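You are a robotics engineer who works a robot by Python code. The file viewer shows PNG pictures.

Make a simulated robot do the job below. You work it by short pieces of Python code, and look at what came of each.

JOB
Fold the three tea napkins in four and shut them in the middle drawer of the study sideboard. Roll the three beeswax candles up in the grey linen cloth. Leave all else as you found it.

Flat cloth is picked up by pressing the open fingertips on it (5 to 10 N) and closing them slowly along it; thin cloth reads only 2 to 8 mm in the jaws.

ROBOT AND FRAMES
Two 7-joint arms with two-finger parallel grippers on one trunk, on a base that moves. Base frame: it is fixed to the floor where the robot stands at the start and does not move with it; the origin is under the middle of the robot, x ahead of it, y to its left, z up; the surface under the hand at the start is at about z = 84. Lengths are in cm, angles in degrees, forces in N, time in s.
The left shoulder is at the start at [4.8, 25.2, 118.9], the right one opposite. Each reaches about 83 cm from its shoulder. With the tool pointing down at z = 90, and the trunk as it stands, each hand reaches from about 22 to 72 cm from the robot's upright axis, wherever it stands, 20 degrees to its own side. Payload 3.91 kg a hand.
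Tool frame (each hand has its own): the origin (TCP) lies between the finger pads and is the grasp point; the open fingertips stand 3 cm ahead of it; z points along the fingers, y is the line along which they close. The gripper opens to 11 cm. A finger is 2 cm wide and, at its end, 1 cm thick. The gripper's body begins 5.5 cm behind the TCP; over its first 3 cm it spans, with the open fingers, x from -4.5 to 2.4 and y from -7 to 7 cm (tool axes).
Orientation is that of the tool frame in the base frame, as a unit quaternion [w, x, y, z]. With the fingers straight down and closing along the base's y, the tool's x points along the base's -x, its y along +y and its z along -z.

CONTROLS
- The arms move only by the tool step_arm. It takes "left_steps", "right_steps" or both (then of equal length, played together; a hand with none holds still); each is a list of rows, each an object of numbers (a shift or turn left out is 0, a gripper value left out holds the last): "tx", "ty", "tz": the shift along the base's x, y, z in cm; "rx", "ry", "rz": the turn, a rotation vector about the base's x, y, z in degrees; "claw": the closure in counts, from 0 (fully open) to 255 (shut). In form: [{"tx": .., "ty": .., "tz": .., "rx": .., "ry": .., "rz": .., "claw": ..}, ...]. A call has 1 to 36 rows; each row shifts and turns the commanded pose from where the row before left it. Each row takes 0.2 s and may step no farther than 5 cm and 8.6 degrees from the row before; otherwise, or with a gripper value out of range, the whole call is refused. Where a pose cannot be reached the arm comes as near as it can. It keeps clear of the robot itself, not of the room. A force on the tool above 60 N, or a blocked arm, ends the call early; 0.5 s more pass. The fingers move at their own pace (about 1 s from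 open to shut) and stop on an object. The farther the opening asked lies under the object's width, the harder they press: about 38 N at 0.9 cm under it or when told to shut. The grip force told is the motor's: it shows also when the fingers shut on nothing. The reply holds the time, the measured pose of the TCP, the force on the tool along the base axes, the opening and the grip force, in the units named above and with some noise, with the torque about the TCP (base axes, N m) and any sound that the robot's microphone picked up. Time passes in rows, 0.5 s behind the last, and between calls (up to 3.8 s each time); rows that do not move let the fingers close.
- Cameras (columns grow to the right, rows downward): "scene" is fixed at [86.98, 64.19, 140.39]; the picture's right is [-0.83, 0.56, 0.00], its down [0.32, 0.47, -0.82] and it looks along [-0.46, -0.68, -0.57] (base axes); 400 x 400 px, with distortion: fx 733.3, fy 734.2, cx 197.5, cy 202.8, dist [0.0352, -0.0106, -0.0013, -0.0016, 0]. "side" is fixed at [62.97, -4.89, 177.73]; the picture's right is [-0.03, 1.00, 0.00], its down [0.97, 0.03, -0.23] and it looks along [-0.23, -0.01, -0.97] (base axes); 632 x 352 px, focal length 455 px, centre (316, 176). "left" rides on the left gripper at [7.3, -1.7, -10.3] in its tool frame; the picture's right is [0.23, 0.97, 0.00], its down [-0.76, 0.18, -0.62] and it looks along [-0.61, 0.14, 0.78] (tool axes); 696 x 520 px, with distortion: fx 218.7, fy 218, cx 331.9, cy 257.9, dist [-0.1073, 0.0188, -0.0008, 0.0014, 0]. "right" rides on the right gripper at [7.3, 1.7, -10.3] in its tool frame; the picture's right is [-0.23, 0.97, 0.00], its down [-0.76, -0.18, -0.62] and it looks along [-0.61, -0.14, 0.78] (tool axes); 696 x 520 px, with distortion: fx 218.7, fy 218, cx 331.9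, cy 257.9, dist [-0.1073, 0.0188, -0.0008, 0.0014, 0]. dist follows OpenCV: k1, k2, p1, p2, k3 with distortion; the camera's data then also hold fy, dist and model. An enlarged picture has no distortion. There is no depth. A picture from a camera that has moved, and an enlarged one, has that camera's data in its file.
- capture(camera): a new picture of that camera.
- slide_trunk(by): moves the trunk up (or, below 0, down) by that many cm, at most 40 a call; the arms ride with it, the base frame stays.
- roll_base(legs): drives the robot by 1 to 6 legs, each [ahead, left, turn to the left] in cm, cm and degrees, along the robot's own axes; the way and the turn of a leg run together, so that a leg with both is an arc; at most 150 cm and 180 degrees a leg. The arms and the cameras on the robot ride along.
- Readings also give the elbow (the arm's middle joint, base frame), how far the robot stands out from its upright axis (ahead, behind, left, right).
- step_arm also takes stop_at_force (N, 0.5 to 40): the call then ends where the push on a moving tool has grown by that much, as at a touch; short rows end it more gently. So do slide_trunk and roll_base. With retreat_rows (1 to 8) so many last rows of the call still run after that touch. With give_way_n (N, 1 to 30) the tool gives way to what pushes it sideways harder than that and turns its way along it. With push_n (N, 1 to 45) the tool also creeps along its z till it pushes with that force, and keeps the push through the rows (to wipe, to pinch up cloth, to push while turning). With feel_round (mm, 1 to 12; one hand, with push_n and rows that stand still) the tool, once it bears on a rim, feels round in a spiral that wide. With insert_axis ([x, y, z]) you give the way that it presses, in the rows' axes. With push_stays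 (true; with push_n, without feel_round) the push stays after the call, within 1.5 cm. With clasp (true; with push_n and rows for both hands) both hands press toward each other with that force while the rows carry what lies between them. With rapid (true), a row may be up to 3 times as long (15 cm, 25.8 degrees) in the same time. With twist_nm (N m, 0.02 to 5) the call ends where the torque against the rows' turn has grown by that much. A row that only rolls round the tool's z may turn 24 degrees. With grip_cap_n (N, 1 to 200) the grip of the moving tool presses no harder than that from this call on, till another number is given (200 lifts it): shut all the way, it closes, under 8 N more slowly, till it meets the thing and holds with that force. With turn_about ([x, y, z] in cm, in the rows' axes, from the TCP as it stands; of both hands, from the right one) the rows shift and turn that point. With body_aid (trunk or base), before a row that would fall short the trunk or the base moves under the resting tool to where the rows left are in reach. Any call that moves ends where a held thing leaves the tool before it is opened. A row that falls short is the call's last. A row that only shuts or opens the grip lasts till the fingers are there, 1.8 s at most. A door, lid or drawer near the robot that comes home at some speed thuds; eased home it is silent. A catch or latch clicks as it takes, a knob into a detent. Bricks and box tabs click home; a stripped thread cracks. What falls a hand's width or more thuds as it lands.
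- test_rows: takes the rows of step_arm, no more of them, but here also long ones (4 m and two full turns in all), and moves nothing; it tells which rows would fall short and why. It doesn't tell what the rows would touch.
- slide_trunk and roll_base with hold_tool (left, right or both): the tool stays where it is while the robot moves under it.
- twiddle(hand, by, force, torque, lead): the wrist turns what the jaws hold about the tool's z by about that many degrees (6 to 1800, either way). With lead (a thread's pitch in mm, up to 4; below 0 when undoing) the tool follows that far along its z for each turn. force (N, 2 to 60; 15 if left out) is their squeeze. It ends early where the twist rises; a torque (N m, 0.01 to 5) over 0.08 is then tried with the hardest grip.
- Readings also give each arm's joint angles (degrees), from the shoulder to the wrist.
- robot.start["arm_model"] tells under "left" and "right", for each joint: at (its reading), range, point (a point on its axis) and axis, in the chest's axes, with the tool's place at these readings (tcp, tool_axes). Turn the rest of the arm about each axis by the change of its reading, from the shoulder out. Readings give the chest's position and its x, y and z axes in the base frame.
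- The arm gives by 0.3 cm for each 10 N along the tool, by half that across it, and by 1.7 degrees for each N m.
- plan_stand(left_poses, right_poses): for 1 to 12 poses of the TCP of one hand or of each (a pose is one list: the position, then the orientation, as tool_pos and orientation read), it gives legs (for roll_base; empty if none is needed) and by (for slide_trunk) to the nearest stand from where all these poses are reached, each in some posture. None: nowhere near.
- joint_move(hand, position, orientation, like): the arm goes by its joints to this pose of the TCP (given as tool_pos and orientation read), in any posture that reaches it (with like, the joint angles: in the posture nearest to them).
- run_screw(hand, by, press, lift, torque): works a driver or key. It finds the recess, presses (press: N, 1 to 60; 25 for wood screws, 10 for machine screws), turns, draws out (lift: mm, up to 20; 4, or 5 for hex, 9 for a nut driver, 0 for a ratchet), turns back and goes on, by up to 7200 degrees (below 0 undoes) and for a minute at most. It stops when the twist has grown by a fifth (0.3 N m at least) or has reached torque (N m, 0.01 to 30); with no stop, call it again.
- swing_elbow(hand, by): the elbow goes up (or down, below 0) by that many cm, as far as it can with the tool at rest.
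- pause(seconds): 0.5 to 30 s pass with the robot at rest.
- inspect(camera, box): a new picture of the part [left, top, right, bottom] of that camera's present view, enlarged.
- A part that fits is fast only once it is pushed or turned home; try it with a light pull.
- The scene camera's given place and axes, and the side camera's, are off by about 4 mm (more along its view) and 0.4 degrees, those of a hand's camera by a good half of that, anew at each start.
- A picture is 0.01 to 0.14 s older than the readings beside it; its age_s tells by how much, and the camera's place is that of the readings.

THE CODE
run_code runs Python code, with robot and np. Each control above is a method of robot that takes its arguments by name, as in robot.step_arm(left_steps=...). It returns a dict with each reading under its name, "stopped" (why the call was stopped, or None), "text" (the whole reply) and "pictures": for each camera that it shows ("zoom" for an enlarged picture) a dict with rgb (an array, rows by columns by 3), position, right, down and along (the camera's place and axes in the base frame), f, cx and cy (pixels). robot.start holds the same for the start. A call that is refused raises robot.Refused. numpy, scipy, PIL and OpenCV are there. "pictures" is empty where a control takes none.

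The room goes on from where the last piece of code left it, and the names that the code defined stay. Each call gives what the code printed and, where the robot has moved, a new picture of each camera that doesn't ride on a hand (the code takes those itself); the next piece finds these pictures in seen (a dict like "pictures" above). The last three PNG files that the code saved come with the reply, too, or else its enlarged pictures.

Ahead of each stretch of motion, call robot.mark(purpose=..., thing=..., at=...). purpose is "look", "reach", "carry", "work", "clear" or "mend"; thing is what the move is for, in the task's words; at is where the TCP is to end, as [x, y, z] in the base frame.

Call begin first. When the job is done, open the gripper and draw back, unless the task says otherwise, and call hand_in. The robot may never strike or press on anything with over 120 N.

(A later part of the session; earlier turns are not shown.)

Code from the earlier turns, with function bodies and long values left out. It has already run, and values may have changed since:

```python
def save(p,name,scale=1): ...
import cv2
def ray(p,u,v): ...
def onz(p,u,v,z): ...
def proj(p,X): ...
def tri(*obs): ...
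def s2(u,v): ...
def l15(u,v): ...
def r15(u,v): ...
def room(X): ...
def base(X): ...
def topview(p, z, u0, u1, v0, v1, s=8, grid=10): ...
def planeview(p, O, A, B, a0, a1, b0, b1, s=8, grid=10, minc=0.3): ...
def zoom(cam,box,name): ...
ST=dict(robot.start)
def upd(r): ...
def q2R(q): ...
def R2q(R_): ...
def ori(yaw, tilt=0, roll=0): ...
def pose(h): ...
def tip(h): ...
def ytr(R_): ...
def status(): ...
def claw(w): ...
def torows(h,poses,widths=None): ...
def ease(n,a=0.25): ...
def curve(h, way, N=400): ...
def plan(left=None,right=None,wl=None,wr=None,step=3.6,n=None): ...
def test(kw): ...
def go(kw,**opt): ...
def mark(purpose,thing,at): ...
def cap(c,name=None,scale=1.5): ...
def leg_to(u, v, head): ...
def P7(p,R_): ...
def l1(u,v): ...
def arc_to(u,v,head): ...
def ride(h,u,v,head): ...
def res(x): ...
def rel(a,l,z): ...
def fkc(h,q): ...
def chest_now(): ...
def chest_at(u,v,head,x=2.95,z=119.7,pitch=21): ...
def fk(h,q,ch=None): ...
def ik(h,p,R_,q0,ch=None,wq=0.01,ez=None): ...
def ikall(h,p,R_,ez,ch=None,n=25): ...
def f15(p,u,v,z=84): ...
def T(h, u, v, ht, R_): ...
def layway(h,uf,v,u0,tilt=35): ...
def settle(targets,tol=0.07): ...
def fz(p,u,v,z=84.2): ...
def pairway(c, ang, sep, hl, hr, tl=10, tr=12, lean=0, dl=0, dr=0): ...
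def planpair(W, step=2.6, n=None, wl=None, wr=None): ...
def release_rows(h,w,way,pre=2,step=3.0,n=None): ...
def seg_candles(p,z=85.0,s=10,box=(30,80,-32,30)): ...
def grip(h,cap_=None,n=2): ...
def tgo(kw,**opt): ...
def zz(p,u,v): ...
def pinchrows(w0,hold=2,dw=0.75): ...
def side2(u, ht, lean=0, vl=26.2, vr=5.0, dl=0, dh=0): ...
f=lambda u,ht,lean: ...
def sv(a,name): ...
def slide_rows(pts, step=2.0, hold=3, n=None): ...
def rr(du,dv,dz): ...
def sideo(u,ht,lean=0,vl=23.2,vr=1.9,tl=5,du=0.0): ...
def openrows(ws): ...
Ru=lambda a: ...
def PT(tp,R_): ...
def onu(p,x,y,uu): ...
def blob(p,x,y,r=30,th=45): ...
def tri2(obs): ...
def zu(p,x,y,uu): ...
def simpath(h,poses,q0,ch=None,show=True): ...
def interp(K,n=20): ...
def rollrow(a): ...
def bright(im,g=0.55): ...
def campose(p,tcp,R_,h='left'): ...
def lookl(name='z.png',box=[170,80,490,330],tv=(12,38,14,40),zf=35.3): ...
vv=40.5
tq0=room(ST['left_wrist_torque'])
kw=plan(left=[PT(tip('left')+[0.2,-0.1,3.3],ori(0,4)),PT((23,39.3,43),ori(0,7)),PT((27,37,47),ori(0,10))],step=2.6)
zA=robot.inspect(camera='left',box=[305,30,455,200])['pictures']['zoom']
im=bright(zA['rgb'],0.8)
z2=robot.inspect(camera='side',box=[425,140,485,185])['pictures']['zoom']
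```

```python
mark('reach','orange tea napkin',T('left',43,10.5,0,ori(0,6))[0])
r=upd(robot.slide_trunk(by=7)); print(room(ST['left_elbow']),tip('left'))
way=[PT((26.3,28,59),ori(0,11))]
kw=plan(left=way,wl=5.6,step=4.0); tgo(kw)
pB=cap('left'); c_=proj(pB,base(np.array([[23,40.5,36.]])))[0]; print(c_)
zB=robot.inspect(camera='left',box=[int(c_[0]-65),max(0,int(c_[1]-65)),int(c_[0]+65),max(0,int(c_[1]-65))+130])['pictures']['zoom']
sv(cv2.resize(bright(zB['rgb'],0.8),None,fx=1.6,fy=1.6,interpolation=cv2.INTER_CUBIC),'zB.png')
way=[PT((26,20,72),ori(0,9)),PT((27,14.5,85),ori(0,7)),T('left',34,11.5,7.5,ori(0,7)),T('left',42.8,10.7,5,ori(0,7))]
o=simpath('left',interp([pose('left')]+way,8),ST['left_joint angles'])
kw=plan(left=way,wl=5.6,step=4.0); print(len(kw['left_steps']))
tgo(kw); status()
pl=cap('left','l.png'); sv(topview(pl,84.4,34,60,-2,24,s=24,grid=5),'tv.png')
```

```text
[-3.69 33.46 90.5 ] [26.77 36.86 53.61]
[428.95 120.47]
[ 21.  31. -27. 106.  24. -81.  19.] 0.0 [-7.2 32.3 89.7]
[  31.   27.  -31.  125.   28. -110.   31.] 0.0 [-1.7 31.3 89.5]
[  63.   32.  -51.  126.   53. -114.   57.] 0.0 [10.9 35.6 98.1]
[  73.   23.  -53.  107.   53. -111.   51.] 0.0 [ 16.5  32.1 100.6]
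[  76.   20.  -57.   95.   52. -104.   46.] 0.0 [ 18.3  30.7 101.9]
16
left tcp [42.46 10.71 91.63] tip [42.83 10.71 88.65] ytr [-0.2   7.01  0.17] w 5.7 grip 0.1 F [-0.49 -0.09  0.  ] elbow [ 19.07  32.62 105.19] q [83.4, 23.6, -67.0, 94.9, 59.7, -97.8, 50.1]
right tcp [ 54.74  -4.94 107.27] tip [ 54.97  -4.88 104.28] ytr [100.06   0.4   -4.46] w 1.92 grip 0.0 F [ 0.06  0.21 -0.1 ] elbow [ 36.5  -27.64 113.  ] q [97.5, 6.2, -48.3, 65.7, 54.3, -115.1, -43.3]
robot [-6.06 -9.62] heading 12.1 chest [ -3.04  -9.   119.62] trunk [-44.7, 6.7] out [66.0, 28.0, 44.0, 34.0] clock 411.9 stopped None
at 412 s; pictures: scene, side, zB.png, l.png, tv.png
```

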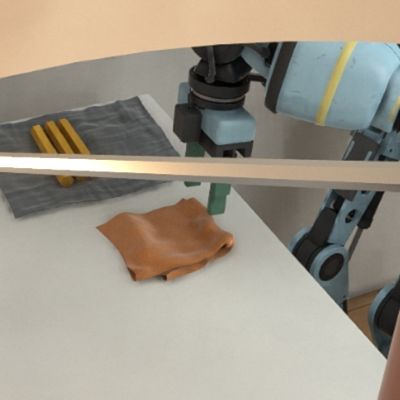

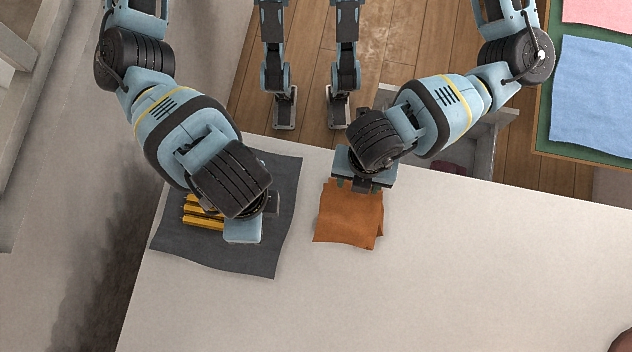

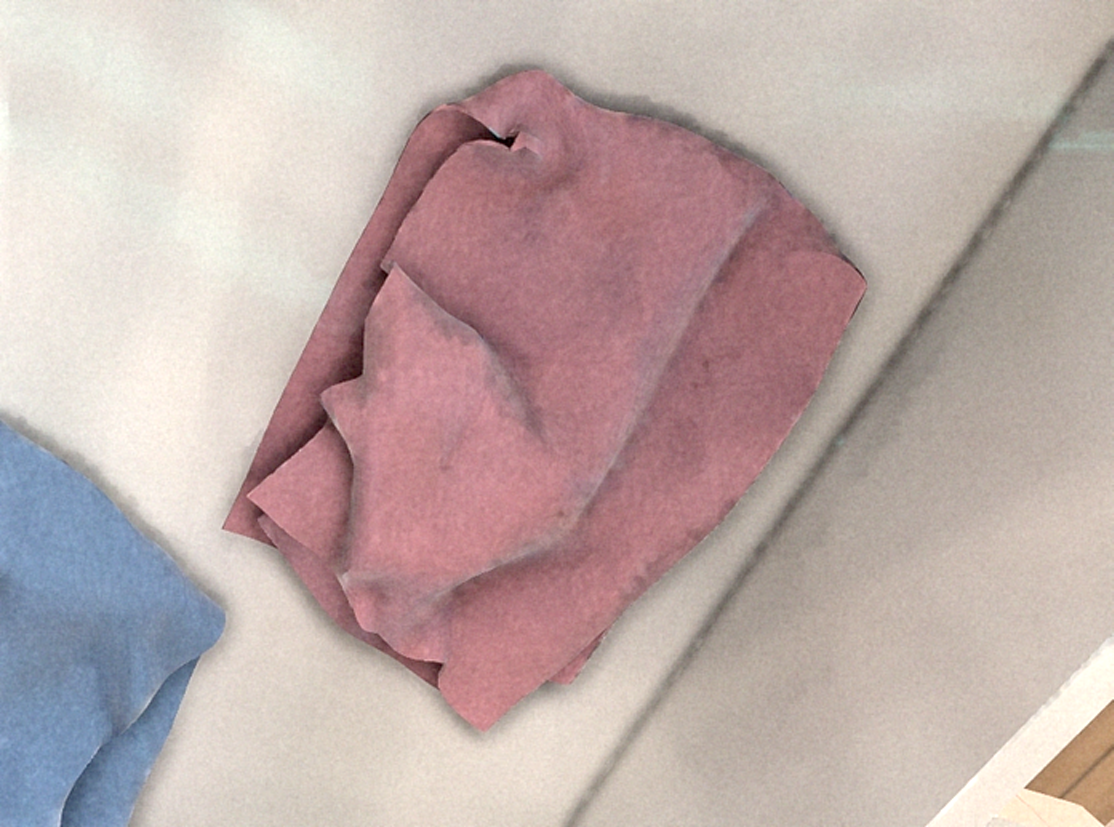

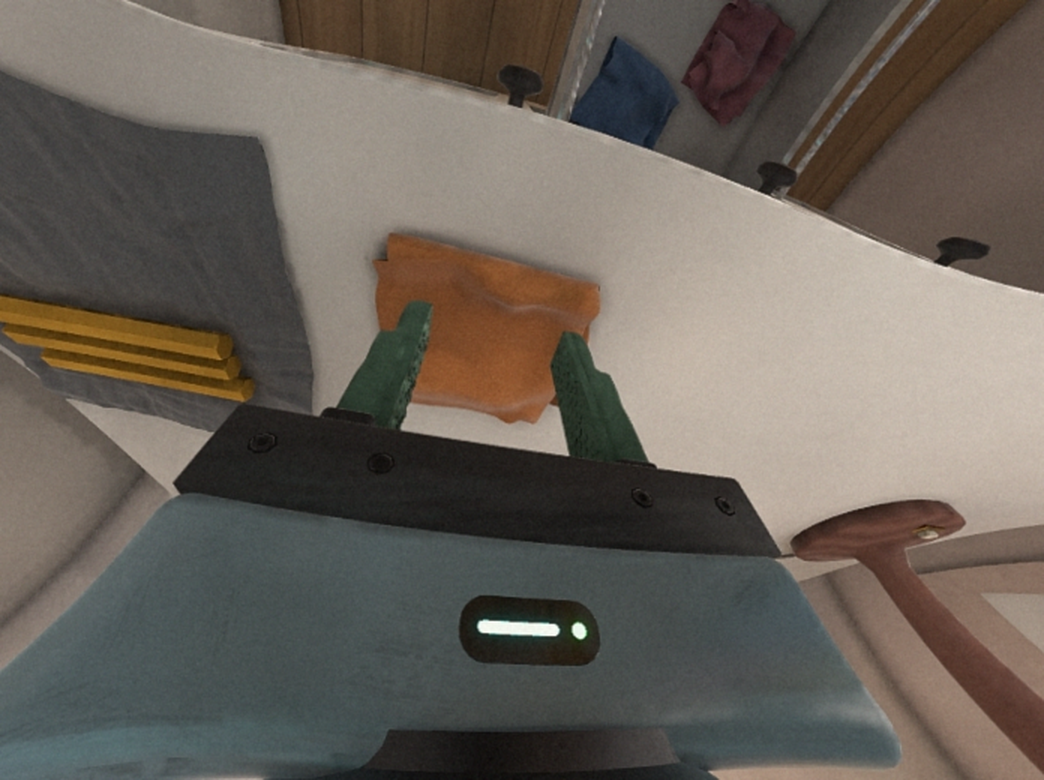

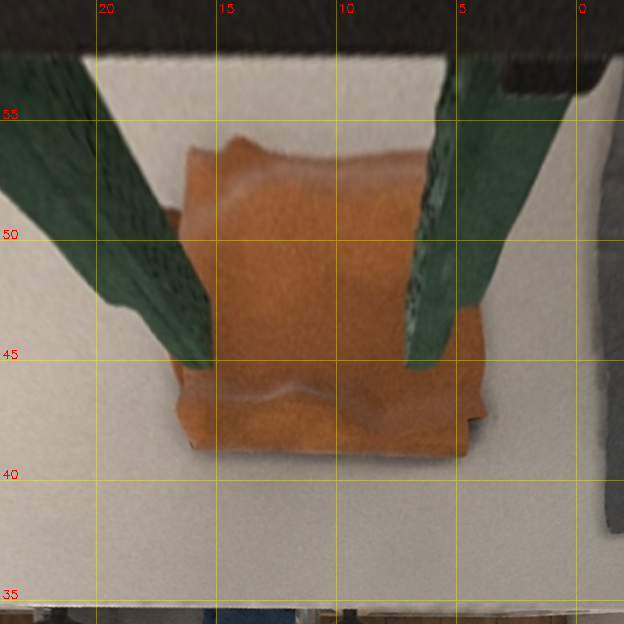

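```python
for nm,a_,b_ in (('bottom corner',(228,601),(221,529)),('corner2',(235,567),(248,496)),('bump',(287,450),(322,395)),('crest',(347,291),(394,262)),('far crest',(355,655),(343,573)),('far left',(548,809),(482,731)),('near left',(929,316),(866,285)),('hump edge',(600,610),(560,535)),('hole',(467,135),(510,142))):
    X,e=tri2([(zA,a_[0]/1.6-.19,a_[1]/1.6-.19),(zB,b_[0]/1.6-.19,b_[1]/1.6-.19)]); print(nm,X.round(1),round(e[0],2))
z=zoom('left',[440,0,550,100],'z.png'); sv(cv2.resize(bright(z['rgb'],0.6),None,fx=1.5,fy=1.5,interpolation=cv2.INTER_CUBIC),'z.png')
z=zoom('scene',[90,170,250,310],'z2.png')
```

```text
bottom corner [27.  33.7 34.6] 0.0
corner2 [25.7 33.8 35.9] 0.01
bump [23.  34.6 36.5] 0.04
crest [20.3 35.2 36. ] 0.03
far crest [26.8 37.  36.4] 0.03
far left [30.4 43.8 34.9] 0.03
near left [18.1 46.5 35.3] 0.06
hump edge [24.8 42.8 35.1] 0.01
hole [17.8 36.8 35.7] 0.05
at 412 s; pictures: z.png, z2.png
```

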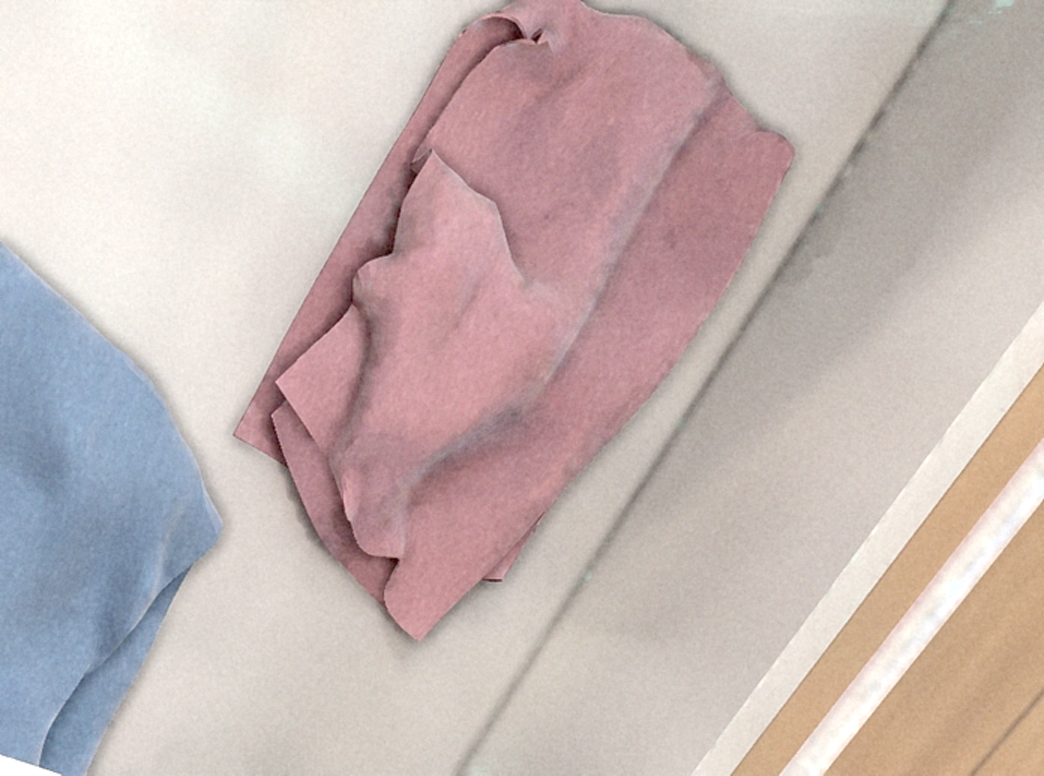

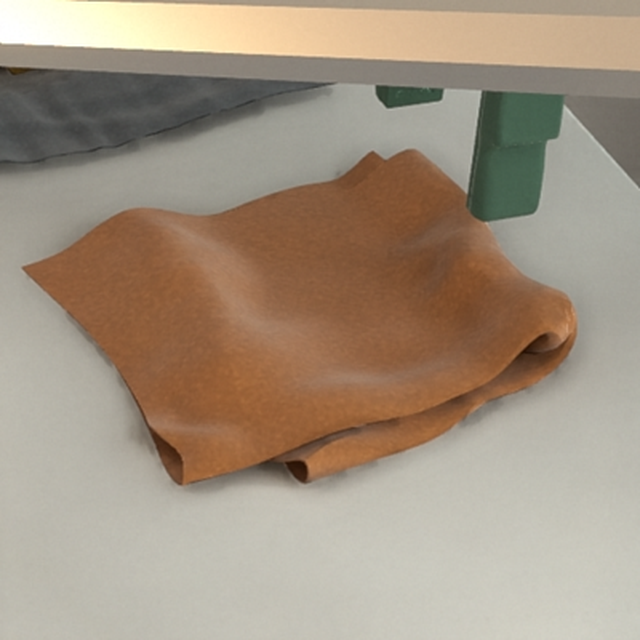

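```python
tq0=room(ST['left_wrist_torque']); print('zero',tq0)
kw=plan(left=[T('left',43.7,10.4,1.2,Ru(0.3)*ori(0,3))],n=3); tgo(kw)
r=go(dict(left_steps=[dict(tx=0.)]*4),push_n=12)
status(); tq=room(ST['left_wrist_torque'])-tq0; F=room(ST['left_wrist_force']); print(tq,'imbalance',tq[0]-0.03*F[1]); pl=cap('left','l.png')
```

```text
zero [ 0.   -0.07  0.  ]
left tcp [43.62 10.39 86.81] tip [43.78 10.41 83.81] ytr [-0.07  3.07  0.39] w 5.4 grip 0.9 F [-1.67  0.82 14.7 ] elbow [ 19.48  30.48 103.72] q [81.0, 19.8, -68.8, 84.8, 58.5, -94.6, 45.5]
right tcp [ 54.61  -5.   107.32] tip [ 54.83  -4.94 104.33] ytr [100.06   0.4   -4.46] w 1.92 grip 0.1 F [-0.02  0.1   0.1 ] elbow [ 36.46 -27.57 112.97] q [97.4, 6.2, -48.4, 65.6, 54.3, -115.1, -43.3]
robot [-6.07 -9.63] heading 12.1 chest [ -3.17  -9.03 119.66] trunk [-44.7, 6.7] out [66.0, 28.0, 42.0, 34.0] clock 414.1 stopped None
[0.29 0.19 0.02] imbalance 0.2660430756547696
at 414 s; pictures: scene, side, l.png
```

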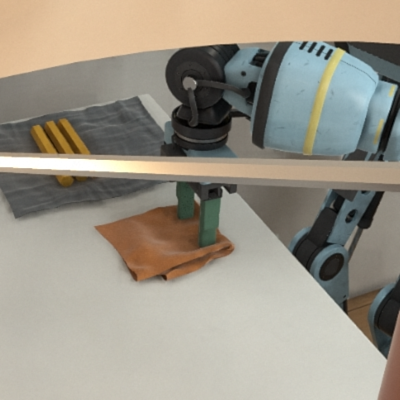

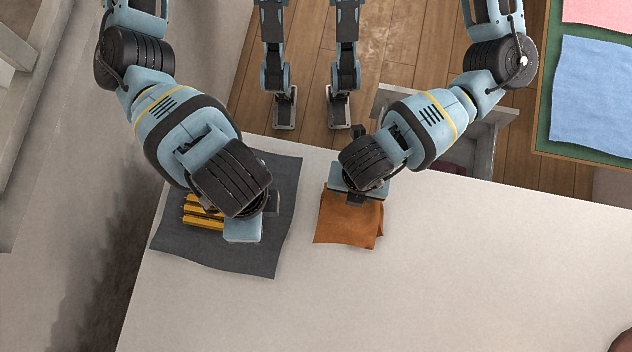

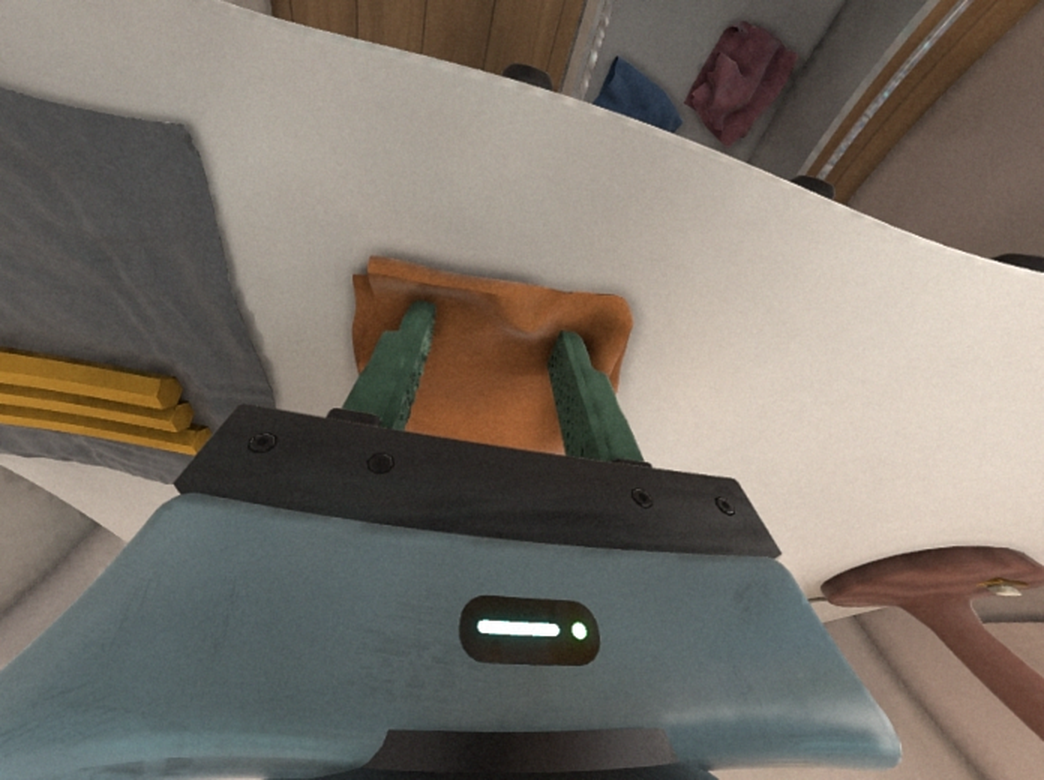

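```python
r=go(dict(left_steps=[rollrow(0.7),dict(tx=0.)]+pinchrows(5.4,hold=0,dw=0.65)),push_n=12)
print(ST['left_width'],ST['left_grasp_force']); pl=cap('left','l0.png')
mark('carry','orange tea napkin',PT((15,25.2,35.4),ori(0,-14))[0])
kw=plan(left=[T('left',43.6,10.5,3,ori(0,4)),T('left',42,11.5,7.5,ori(0,6))],step=2.2); tgo(kw)
status(); pl=cap('left','l.png'); z=zoom('scene',[80,130,260,310],'z.png')
```

```text
0.33 37.7
left tcp [41.63 11.53 93.54] tip [41.91 11.55 90.55] ytr [0.14 5.49 0.36] w 0.3 grip 38.1 F [0.1  0.02 0.1 ] elbow [ 18.91  33.09 105.59] q [83.7, 24.4, -64.4, 96.8, 61.6, -101.9, 50.3]
right tcp [ 54.73  -4.93 107.3 ] tip [ 54.95  -4.87 104.31] ytr [100.06   0.4   -4.46] w 1.92 grip 0.1 F [0.18 0.13 0.  ] elbow [ 36.49 -27.69 113.  ] q [97.5, 6.2, -48.3, 65.7, 54.3, -115.2, -43.3]
robot [-6.06 -9.62] heading 12.1 chest [ -3.05  -9.   119.61] trunk [-44.7, 6.7] out [66.0, 28.0, 44.0, 34.0] clock 420.0 stopped None
at 420 s; pictures: scene, side, l0.png, l.png, z.png
```

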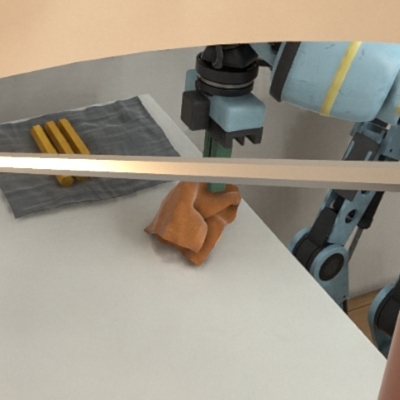

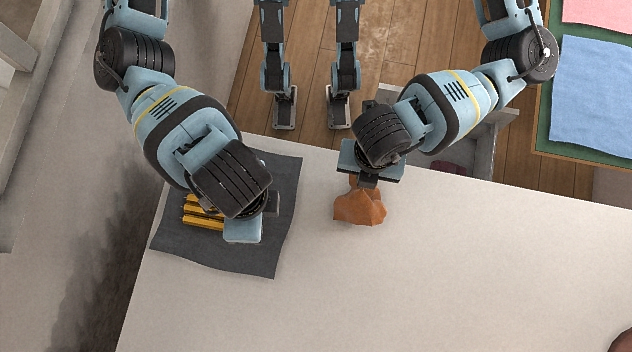

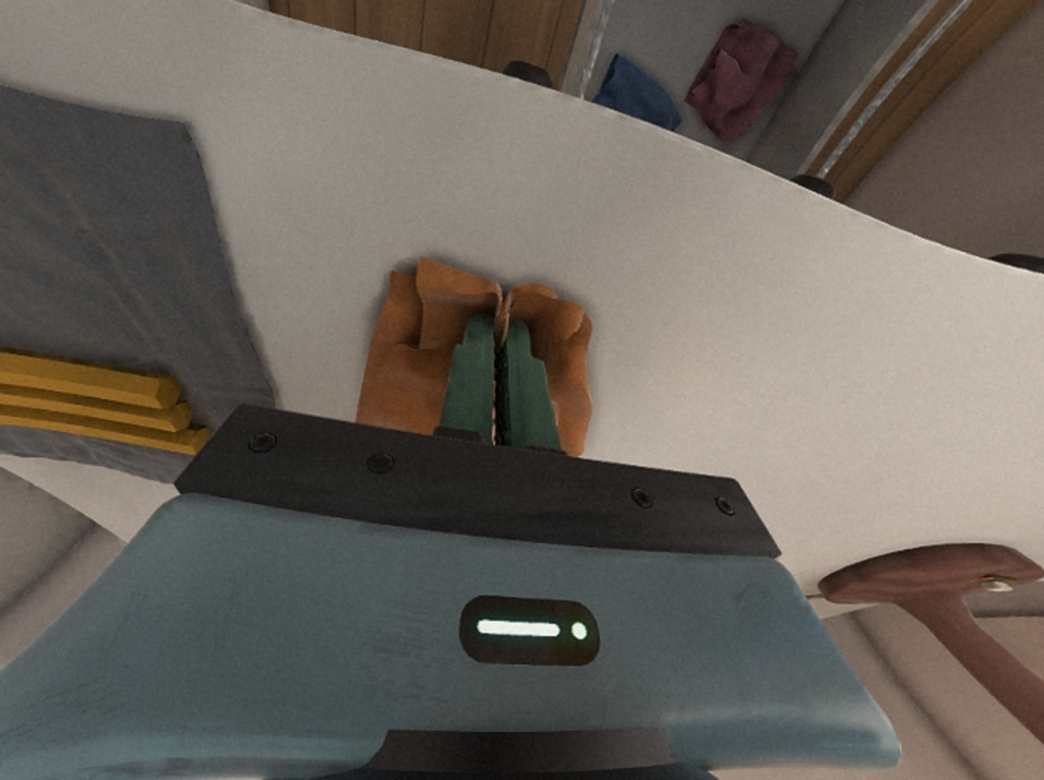

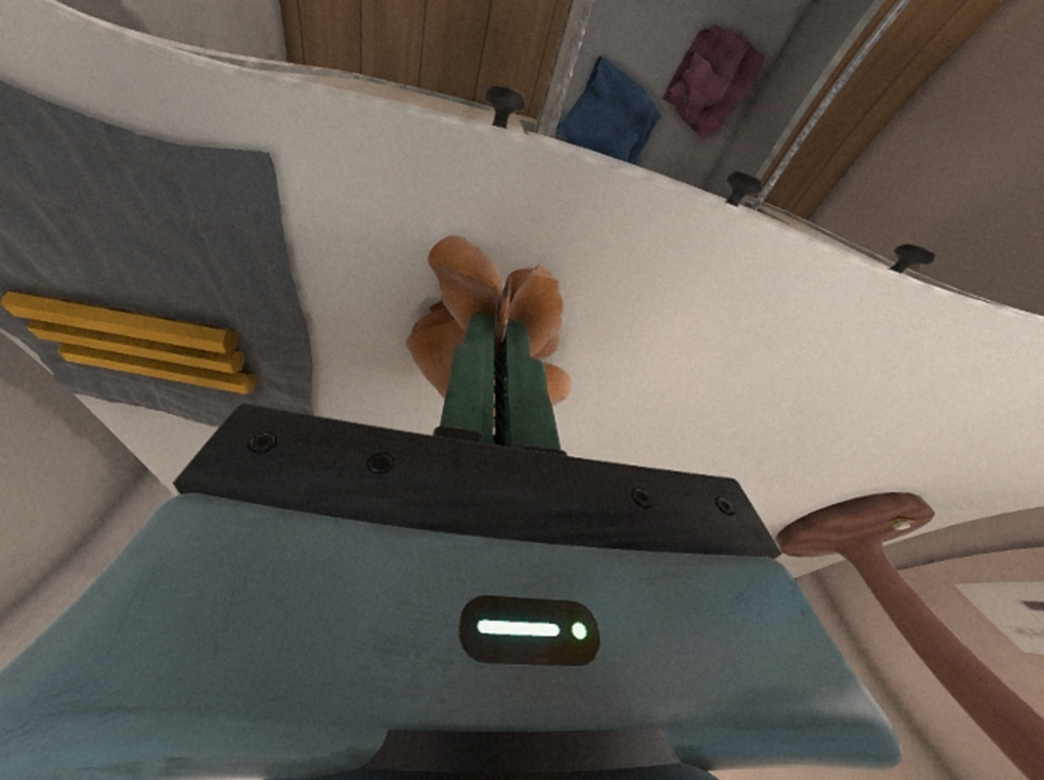

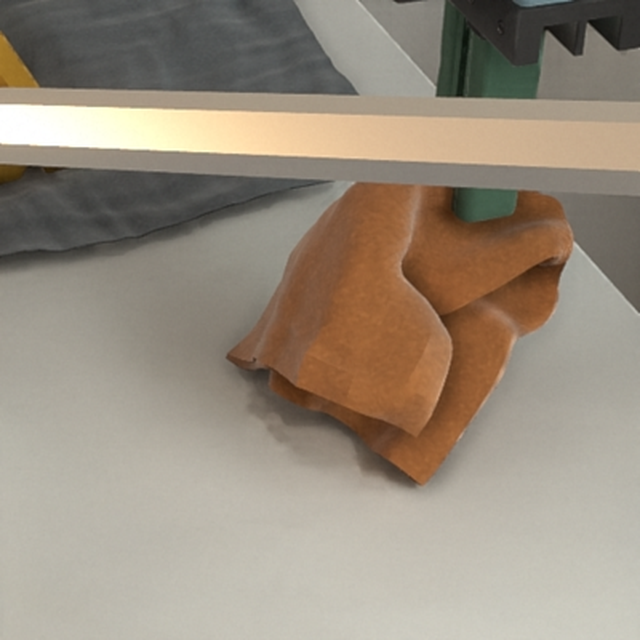

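```python
way=[PT((36.5,14,95),ori(0,6)),PT((26.5,19.5,94),ori(0,5)),PT((22.3,23.5,84),ori(0,4)),PT((21.7,25,74),ori(0,8))]
kw=plan(left=way,step=3.2); print(len(kw['left_steps']))
tgo(kw); el=room(ST['left_elbow']); print(el)
pl=cap('left','l.png'); z=zoom('side',[370,80,510,190],'z.png')
r=upd(robot.swing_elbow(hand='left',by=float(95-el[2]))); print(room(ST['left_elbow']),ST['left_joint angles'])
way=[PT((22.5,25.2,63),ori(0,11)),PT((26,25.2,56),ori(0,16))]
kw=plan(left=way,step=3.2); tgo(kw); status()
z0=lookl(box=[220,70,440,290],name='z0.png')
```

```text
17
[ -1.85  46.08 105.1 ]
[-8.39 39.95 95.7 ] [22.7, 48.2, -31.0, 123.9, 36.8, -87.4, 31.8]
left tcp [25.16 25.15 58.79] tip [26.   25.15 55.91] ytr [ 0.2  16.17 -0.11] w 0.3 grip 38.7 F [ 0.03 -0.2  -0.4 ] elbow [-6.96 32.98 90.19] q [22.7, 33.2, -37.9, 87.5, 22.2, -54.5, 22.7]
right tcp [ 54.72  -4.94 107.29] tip [ 54.94  -4.87 104.3 ] ytr [100.06   0.4   -4.46] w 1.92 grip 0.1 F [0.1  0.02 0.  ] elbow [ 36.51 -27.65 113.09] q [97.4, 6.2, -48.4, 65.6, 54.3, -115.0, -43.4]
robot [-6.06 -9.62] heading 12.1 chest [ -3.09  -9.01 119.7 ] trunk [-44.7, 6.7] out [66.0, 28.0, 50.0, 34.0] clock 429.3 stopped None
at 430 s; pictures: scene, side, z.png, z0.png, tv.png
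```

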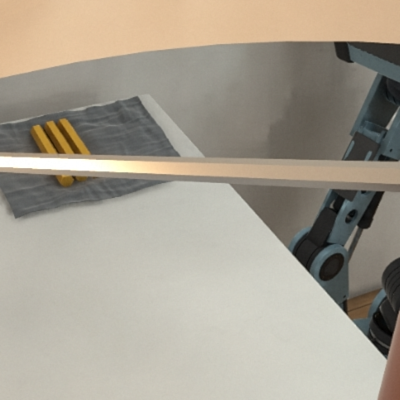

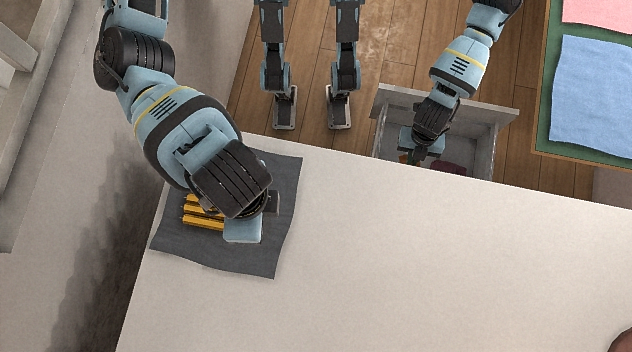

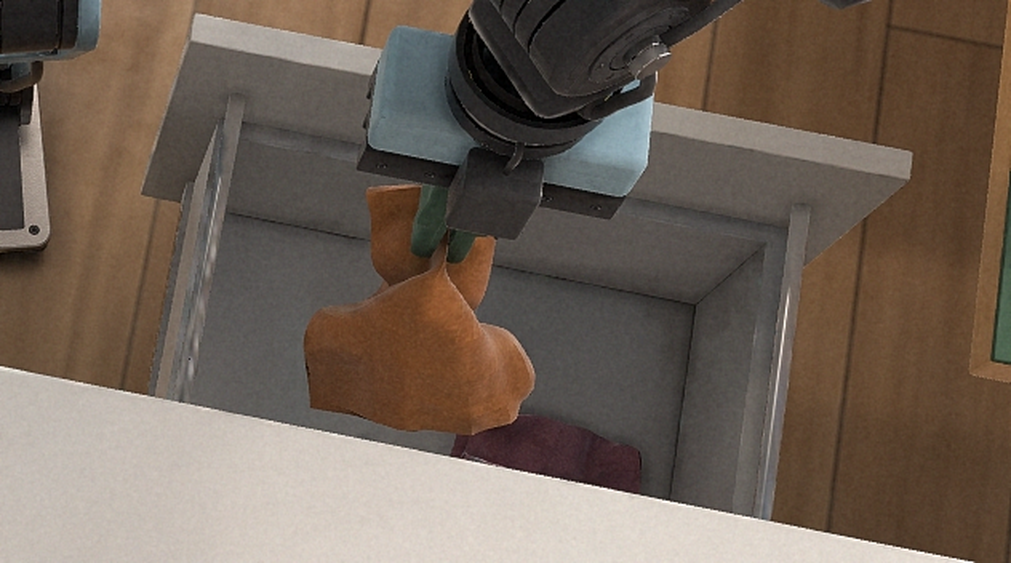

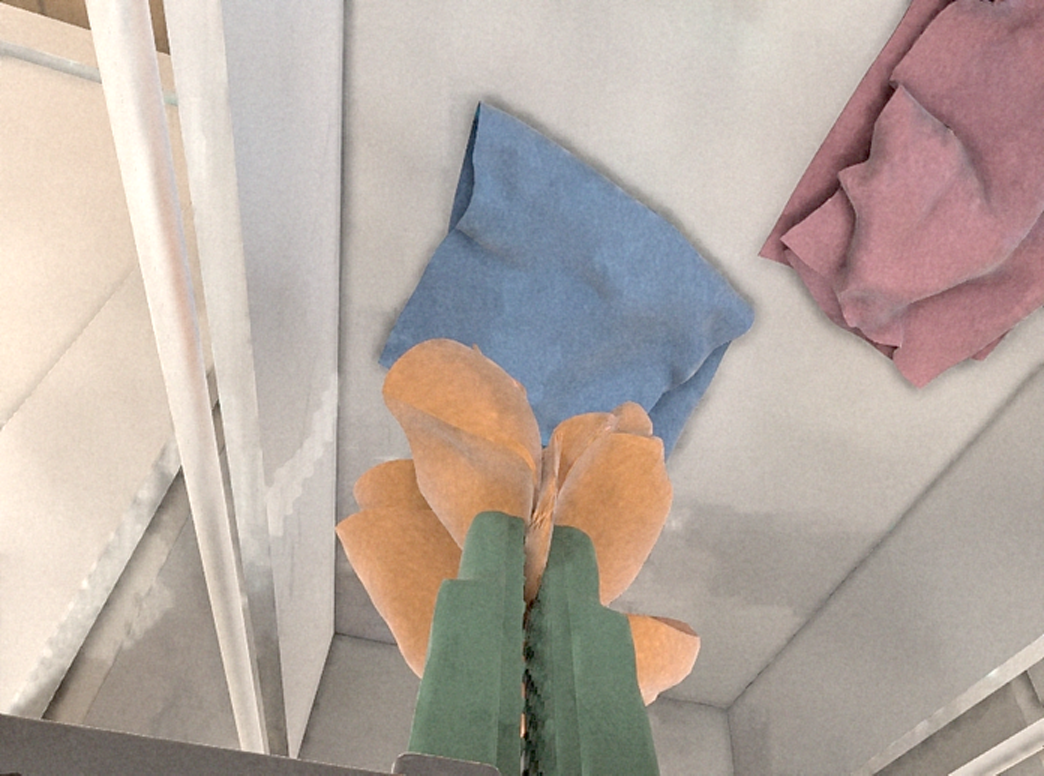

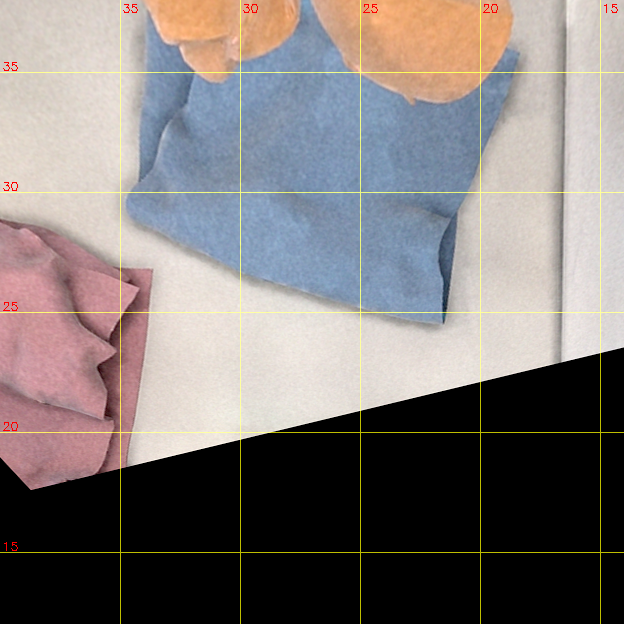

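```python
r=upd(robot.slide_trunk(by=-7)); print(room(ST['left_elbow']),tip('left'))
vv=25.2
way=[PT((25.5,vv,45.8),ori(0,12)),PT((22.7,vv,44.0),ori(0,6)),PT((19.8,vv,41.6),ori(0,0)),PT((17.3,vv,39.2),ori(0,-6)),PT((15.6,vv,37.5),ori(0,-11)),PT((14.5,vv,36.7),ori(0,-14))]
kw=plan(left=way,step=1.9); print(len(kw['left_steps'])); tgo(kw); status(); tq0=room(ST['left_wrist_torque'])
z=lookl(tv=(6,32,12,38)); z2=zoom('side',[365,100,465,180],'z2.png'); sv(cv2.resize(bright(z2['rgb'],0.5),None,fx=1.5,fy=1.5),'z2.png')
```

```text
[-8.29 30.72 81.41] [26.01 25.18 49.02]
13
left tcp [15.15 25.21 39.56] tip [14.42 25.21 36.65] ytr [ -0.13 -13.95   0.03] w 0.3 grip 37.9 F [ 0.25 -0.26  0.2 ] elbow [-2.27 26.61 79.6 ] q [32.2, 19.3, -33.6, 56.3, 25.2, -64.7, 5.7]
right tcp [ 54.74  -4.95 100.32] tip [54.97 -4.89 97.33] ytr [99.97  0.41 -4.46] w 1.92 grip 0.0 F [ 0.06  0.21 -0.1 ] elbow [ 38.85 -29.07 105.9 ] q [106.2, 9.8, -52.6, 72.4, 61.2, -115.2, -37.4]
robot [-6.06 -9.62] heading 12.1 chest [ -0.97  -8.55 112.27] trunk [-37.7, 13.7] out [66.0, 30.0, 42.0, 36.0] clock 434.4 stopped None
at 434 s; pictures: scene, side, z.png, tv.png, z2.png
```

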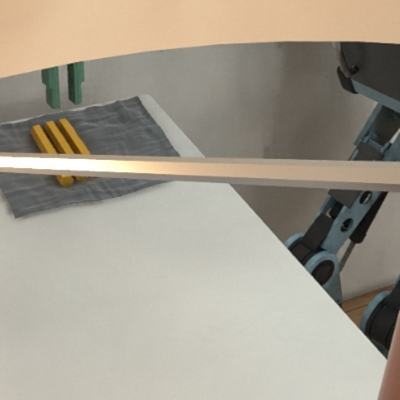

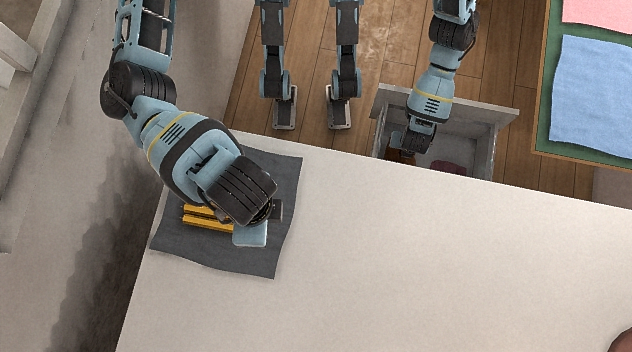

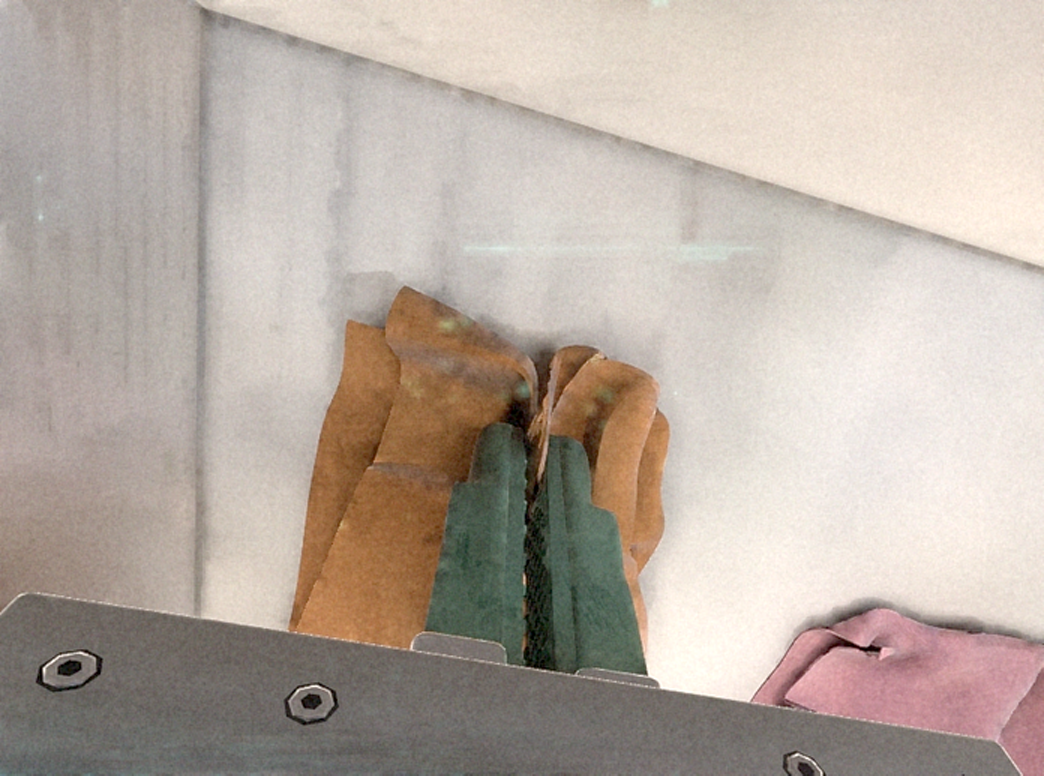

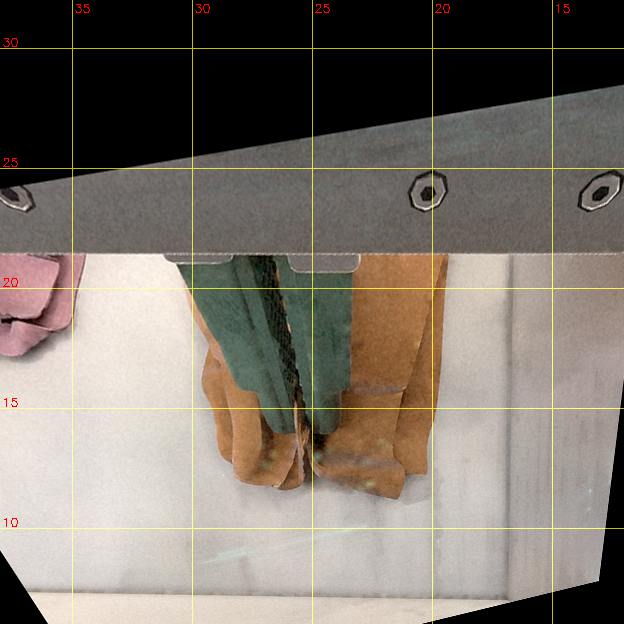

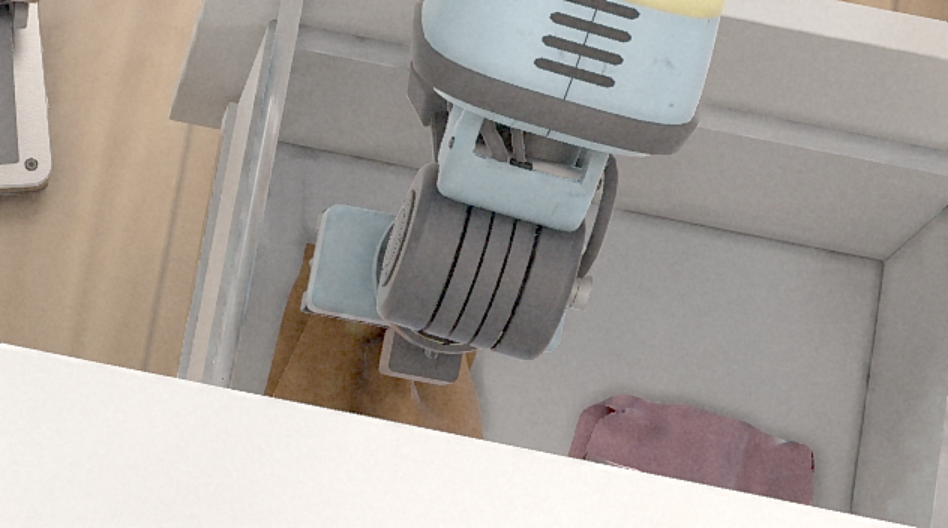

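```python
mark('work','orange tea napkin',PT((14.4,25.9,35.4),ori(0,-14))[0])
r=go(dict(left_steps=[rr(0.1,0.7,-0.7)]+[dict(tx=0.)]*4),push_n=9)
print(tip('left'),room(ST['left_wrist_force']),room(ST['left_wrist_torque'])-tq0,ST['stopped'])
r=go(dict(left_steps=[dict(claw=claw(w)) for w in (1.4,2.3,3.2,4.1,4.9,5.6)]),push_n=9)
status(); print(room(ST['left_wrist_torque'])-tq0)
z=lookl(tv=(6,32,12,38))
```

```text
[14.53 25.84 35.73] [-0.65 -0.32  8.7 ] [-0.11 -0.01  0.02] None
left tcp [15.27 25.83 38.51] tip [14.56 25.84 35.6 ] ytr [  0.02 -13.75   0.3 ] w 5.59 grip 0.0 F [ 1.18 -0.91 10.2 ] elbow [-1.29 26.17 79.51] q [33.8, 18.2, -33.5, 51.2, 25.4, -61.7, 4.0]
right tcp [ 54.72  -5.01 100.34] tip [54.94 -4.94 97.35] ytr [99.98  0.49 -4.38] w 1.92 grip 0.0 F [ 0.18  0.13 -0.1 ] elbow [ 38.85 -29.07 105.9 ] q [106.2, 9.8, -52.6, 72.4, 61.2, -115.2, -37.4]
robot [-6.06 -9.62] heading 12.1 chest [ -1.    -8.61 112.3 ] trunk [-37.7, 13.7] out [66.0, 30.0, 41.0, 36.0] clock 442.7 stopped None
[ 0.17 -0.03 -0.01]
at 443 s; pictures: scene, side, z.png, tv.png
```

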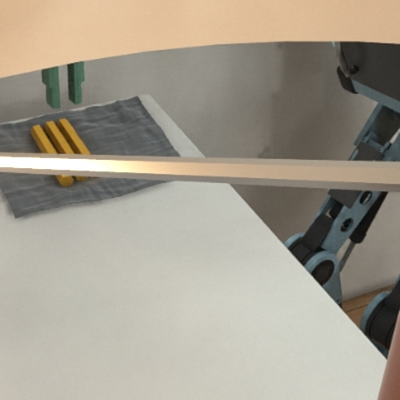

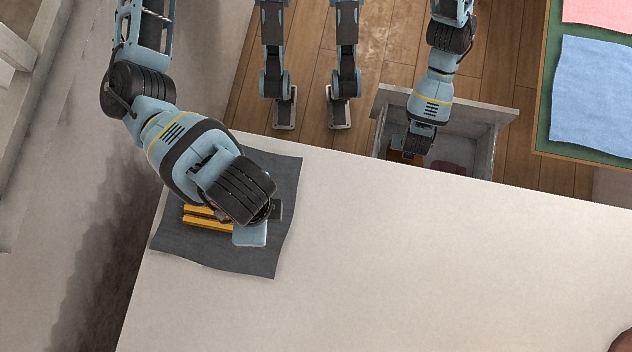

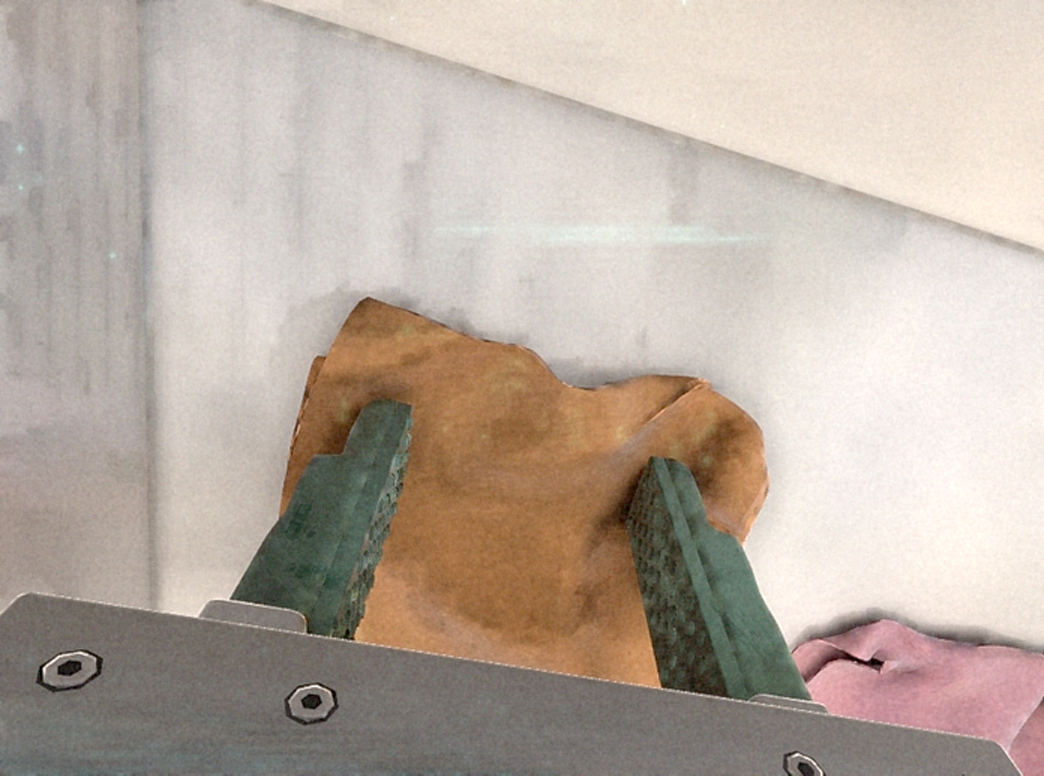

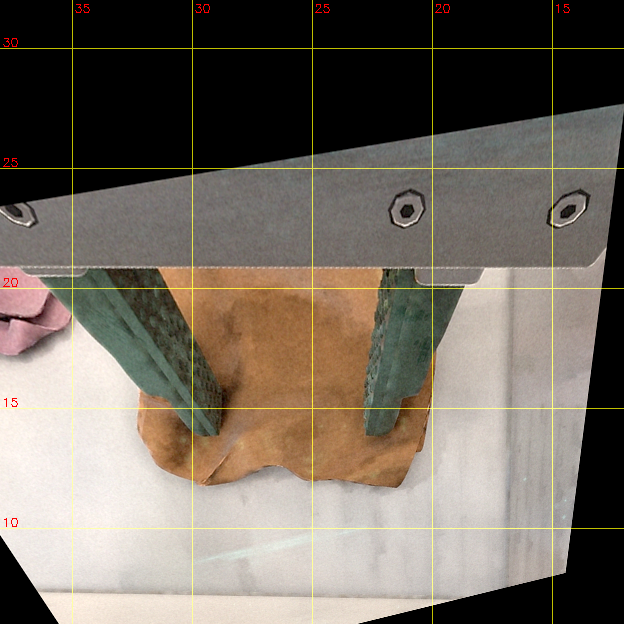

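```python
mark('clear','orange tea napkin',PT((22,27,47),ori(0,3))[0])
kw=plan(left=[PT(tip('left')+[0.7,0,3.3],ori(0,-13)),PT((19,26.3,43),ori(0,-5)),PT((23,27,47.5),ori(0,3))],step=2.6); tgo(kw); status()
zA=lookl(box=[200,40,520,300],tv=(6,42,14,50)); pA=cap('left')
z2=zoom('side',[365,100,500,190],'z2.png'); sv(cv2.resize(bright(z2['rgb'],0.5),None,fx=1.5,fy=1.5),'z2.png')
```

```text
left tcp [22.72 27.05 50.31] tip [22.87 27.03 47.31] ytr [-0.05  2.89 -0.2 ] w 5.59 grip 0.0 F [ 0.05 -0.3  -0.1 ] elbow [-6.36 31.28 81.42] q [26.4, 28.8, -27.5, 86.5, 25.1, -69.0, 11.1]
right tcp [ 54.76  -4.93 100.31] tip [54.98 -4.87 97.32] ytr [99.97  0.41 -4.46] w 1.92 grip 0.1 F [0.08 0.12 0.  ] elbow [ 38.85 -29.07 105.9 ] q [106.2, 9.8, -52.6, 72.3, 61.2, -115.2, -37.4]
robot [-6.06 -9.62] heading 12.1 chest [ -0.96  -8.55 112.29] trunk [-37.8, 13.7] out [66.0, 30.0, 48.0, 36.0] clock 444.7 stopped None
at 445 s; pictures: scene, side, z.png, tv.png, z2.png
```

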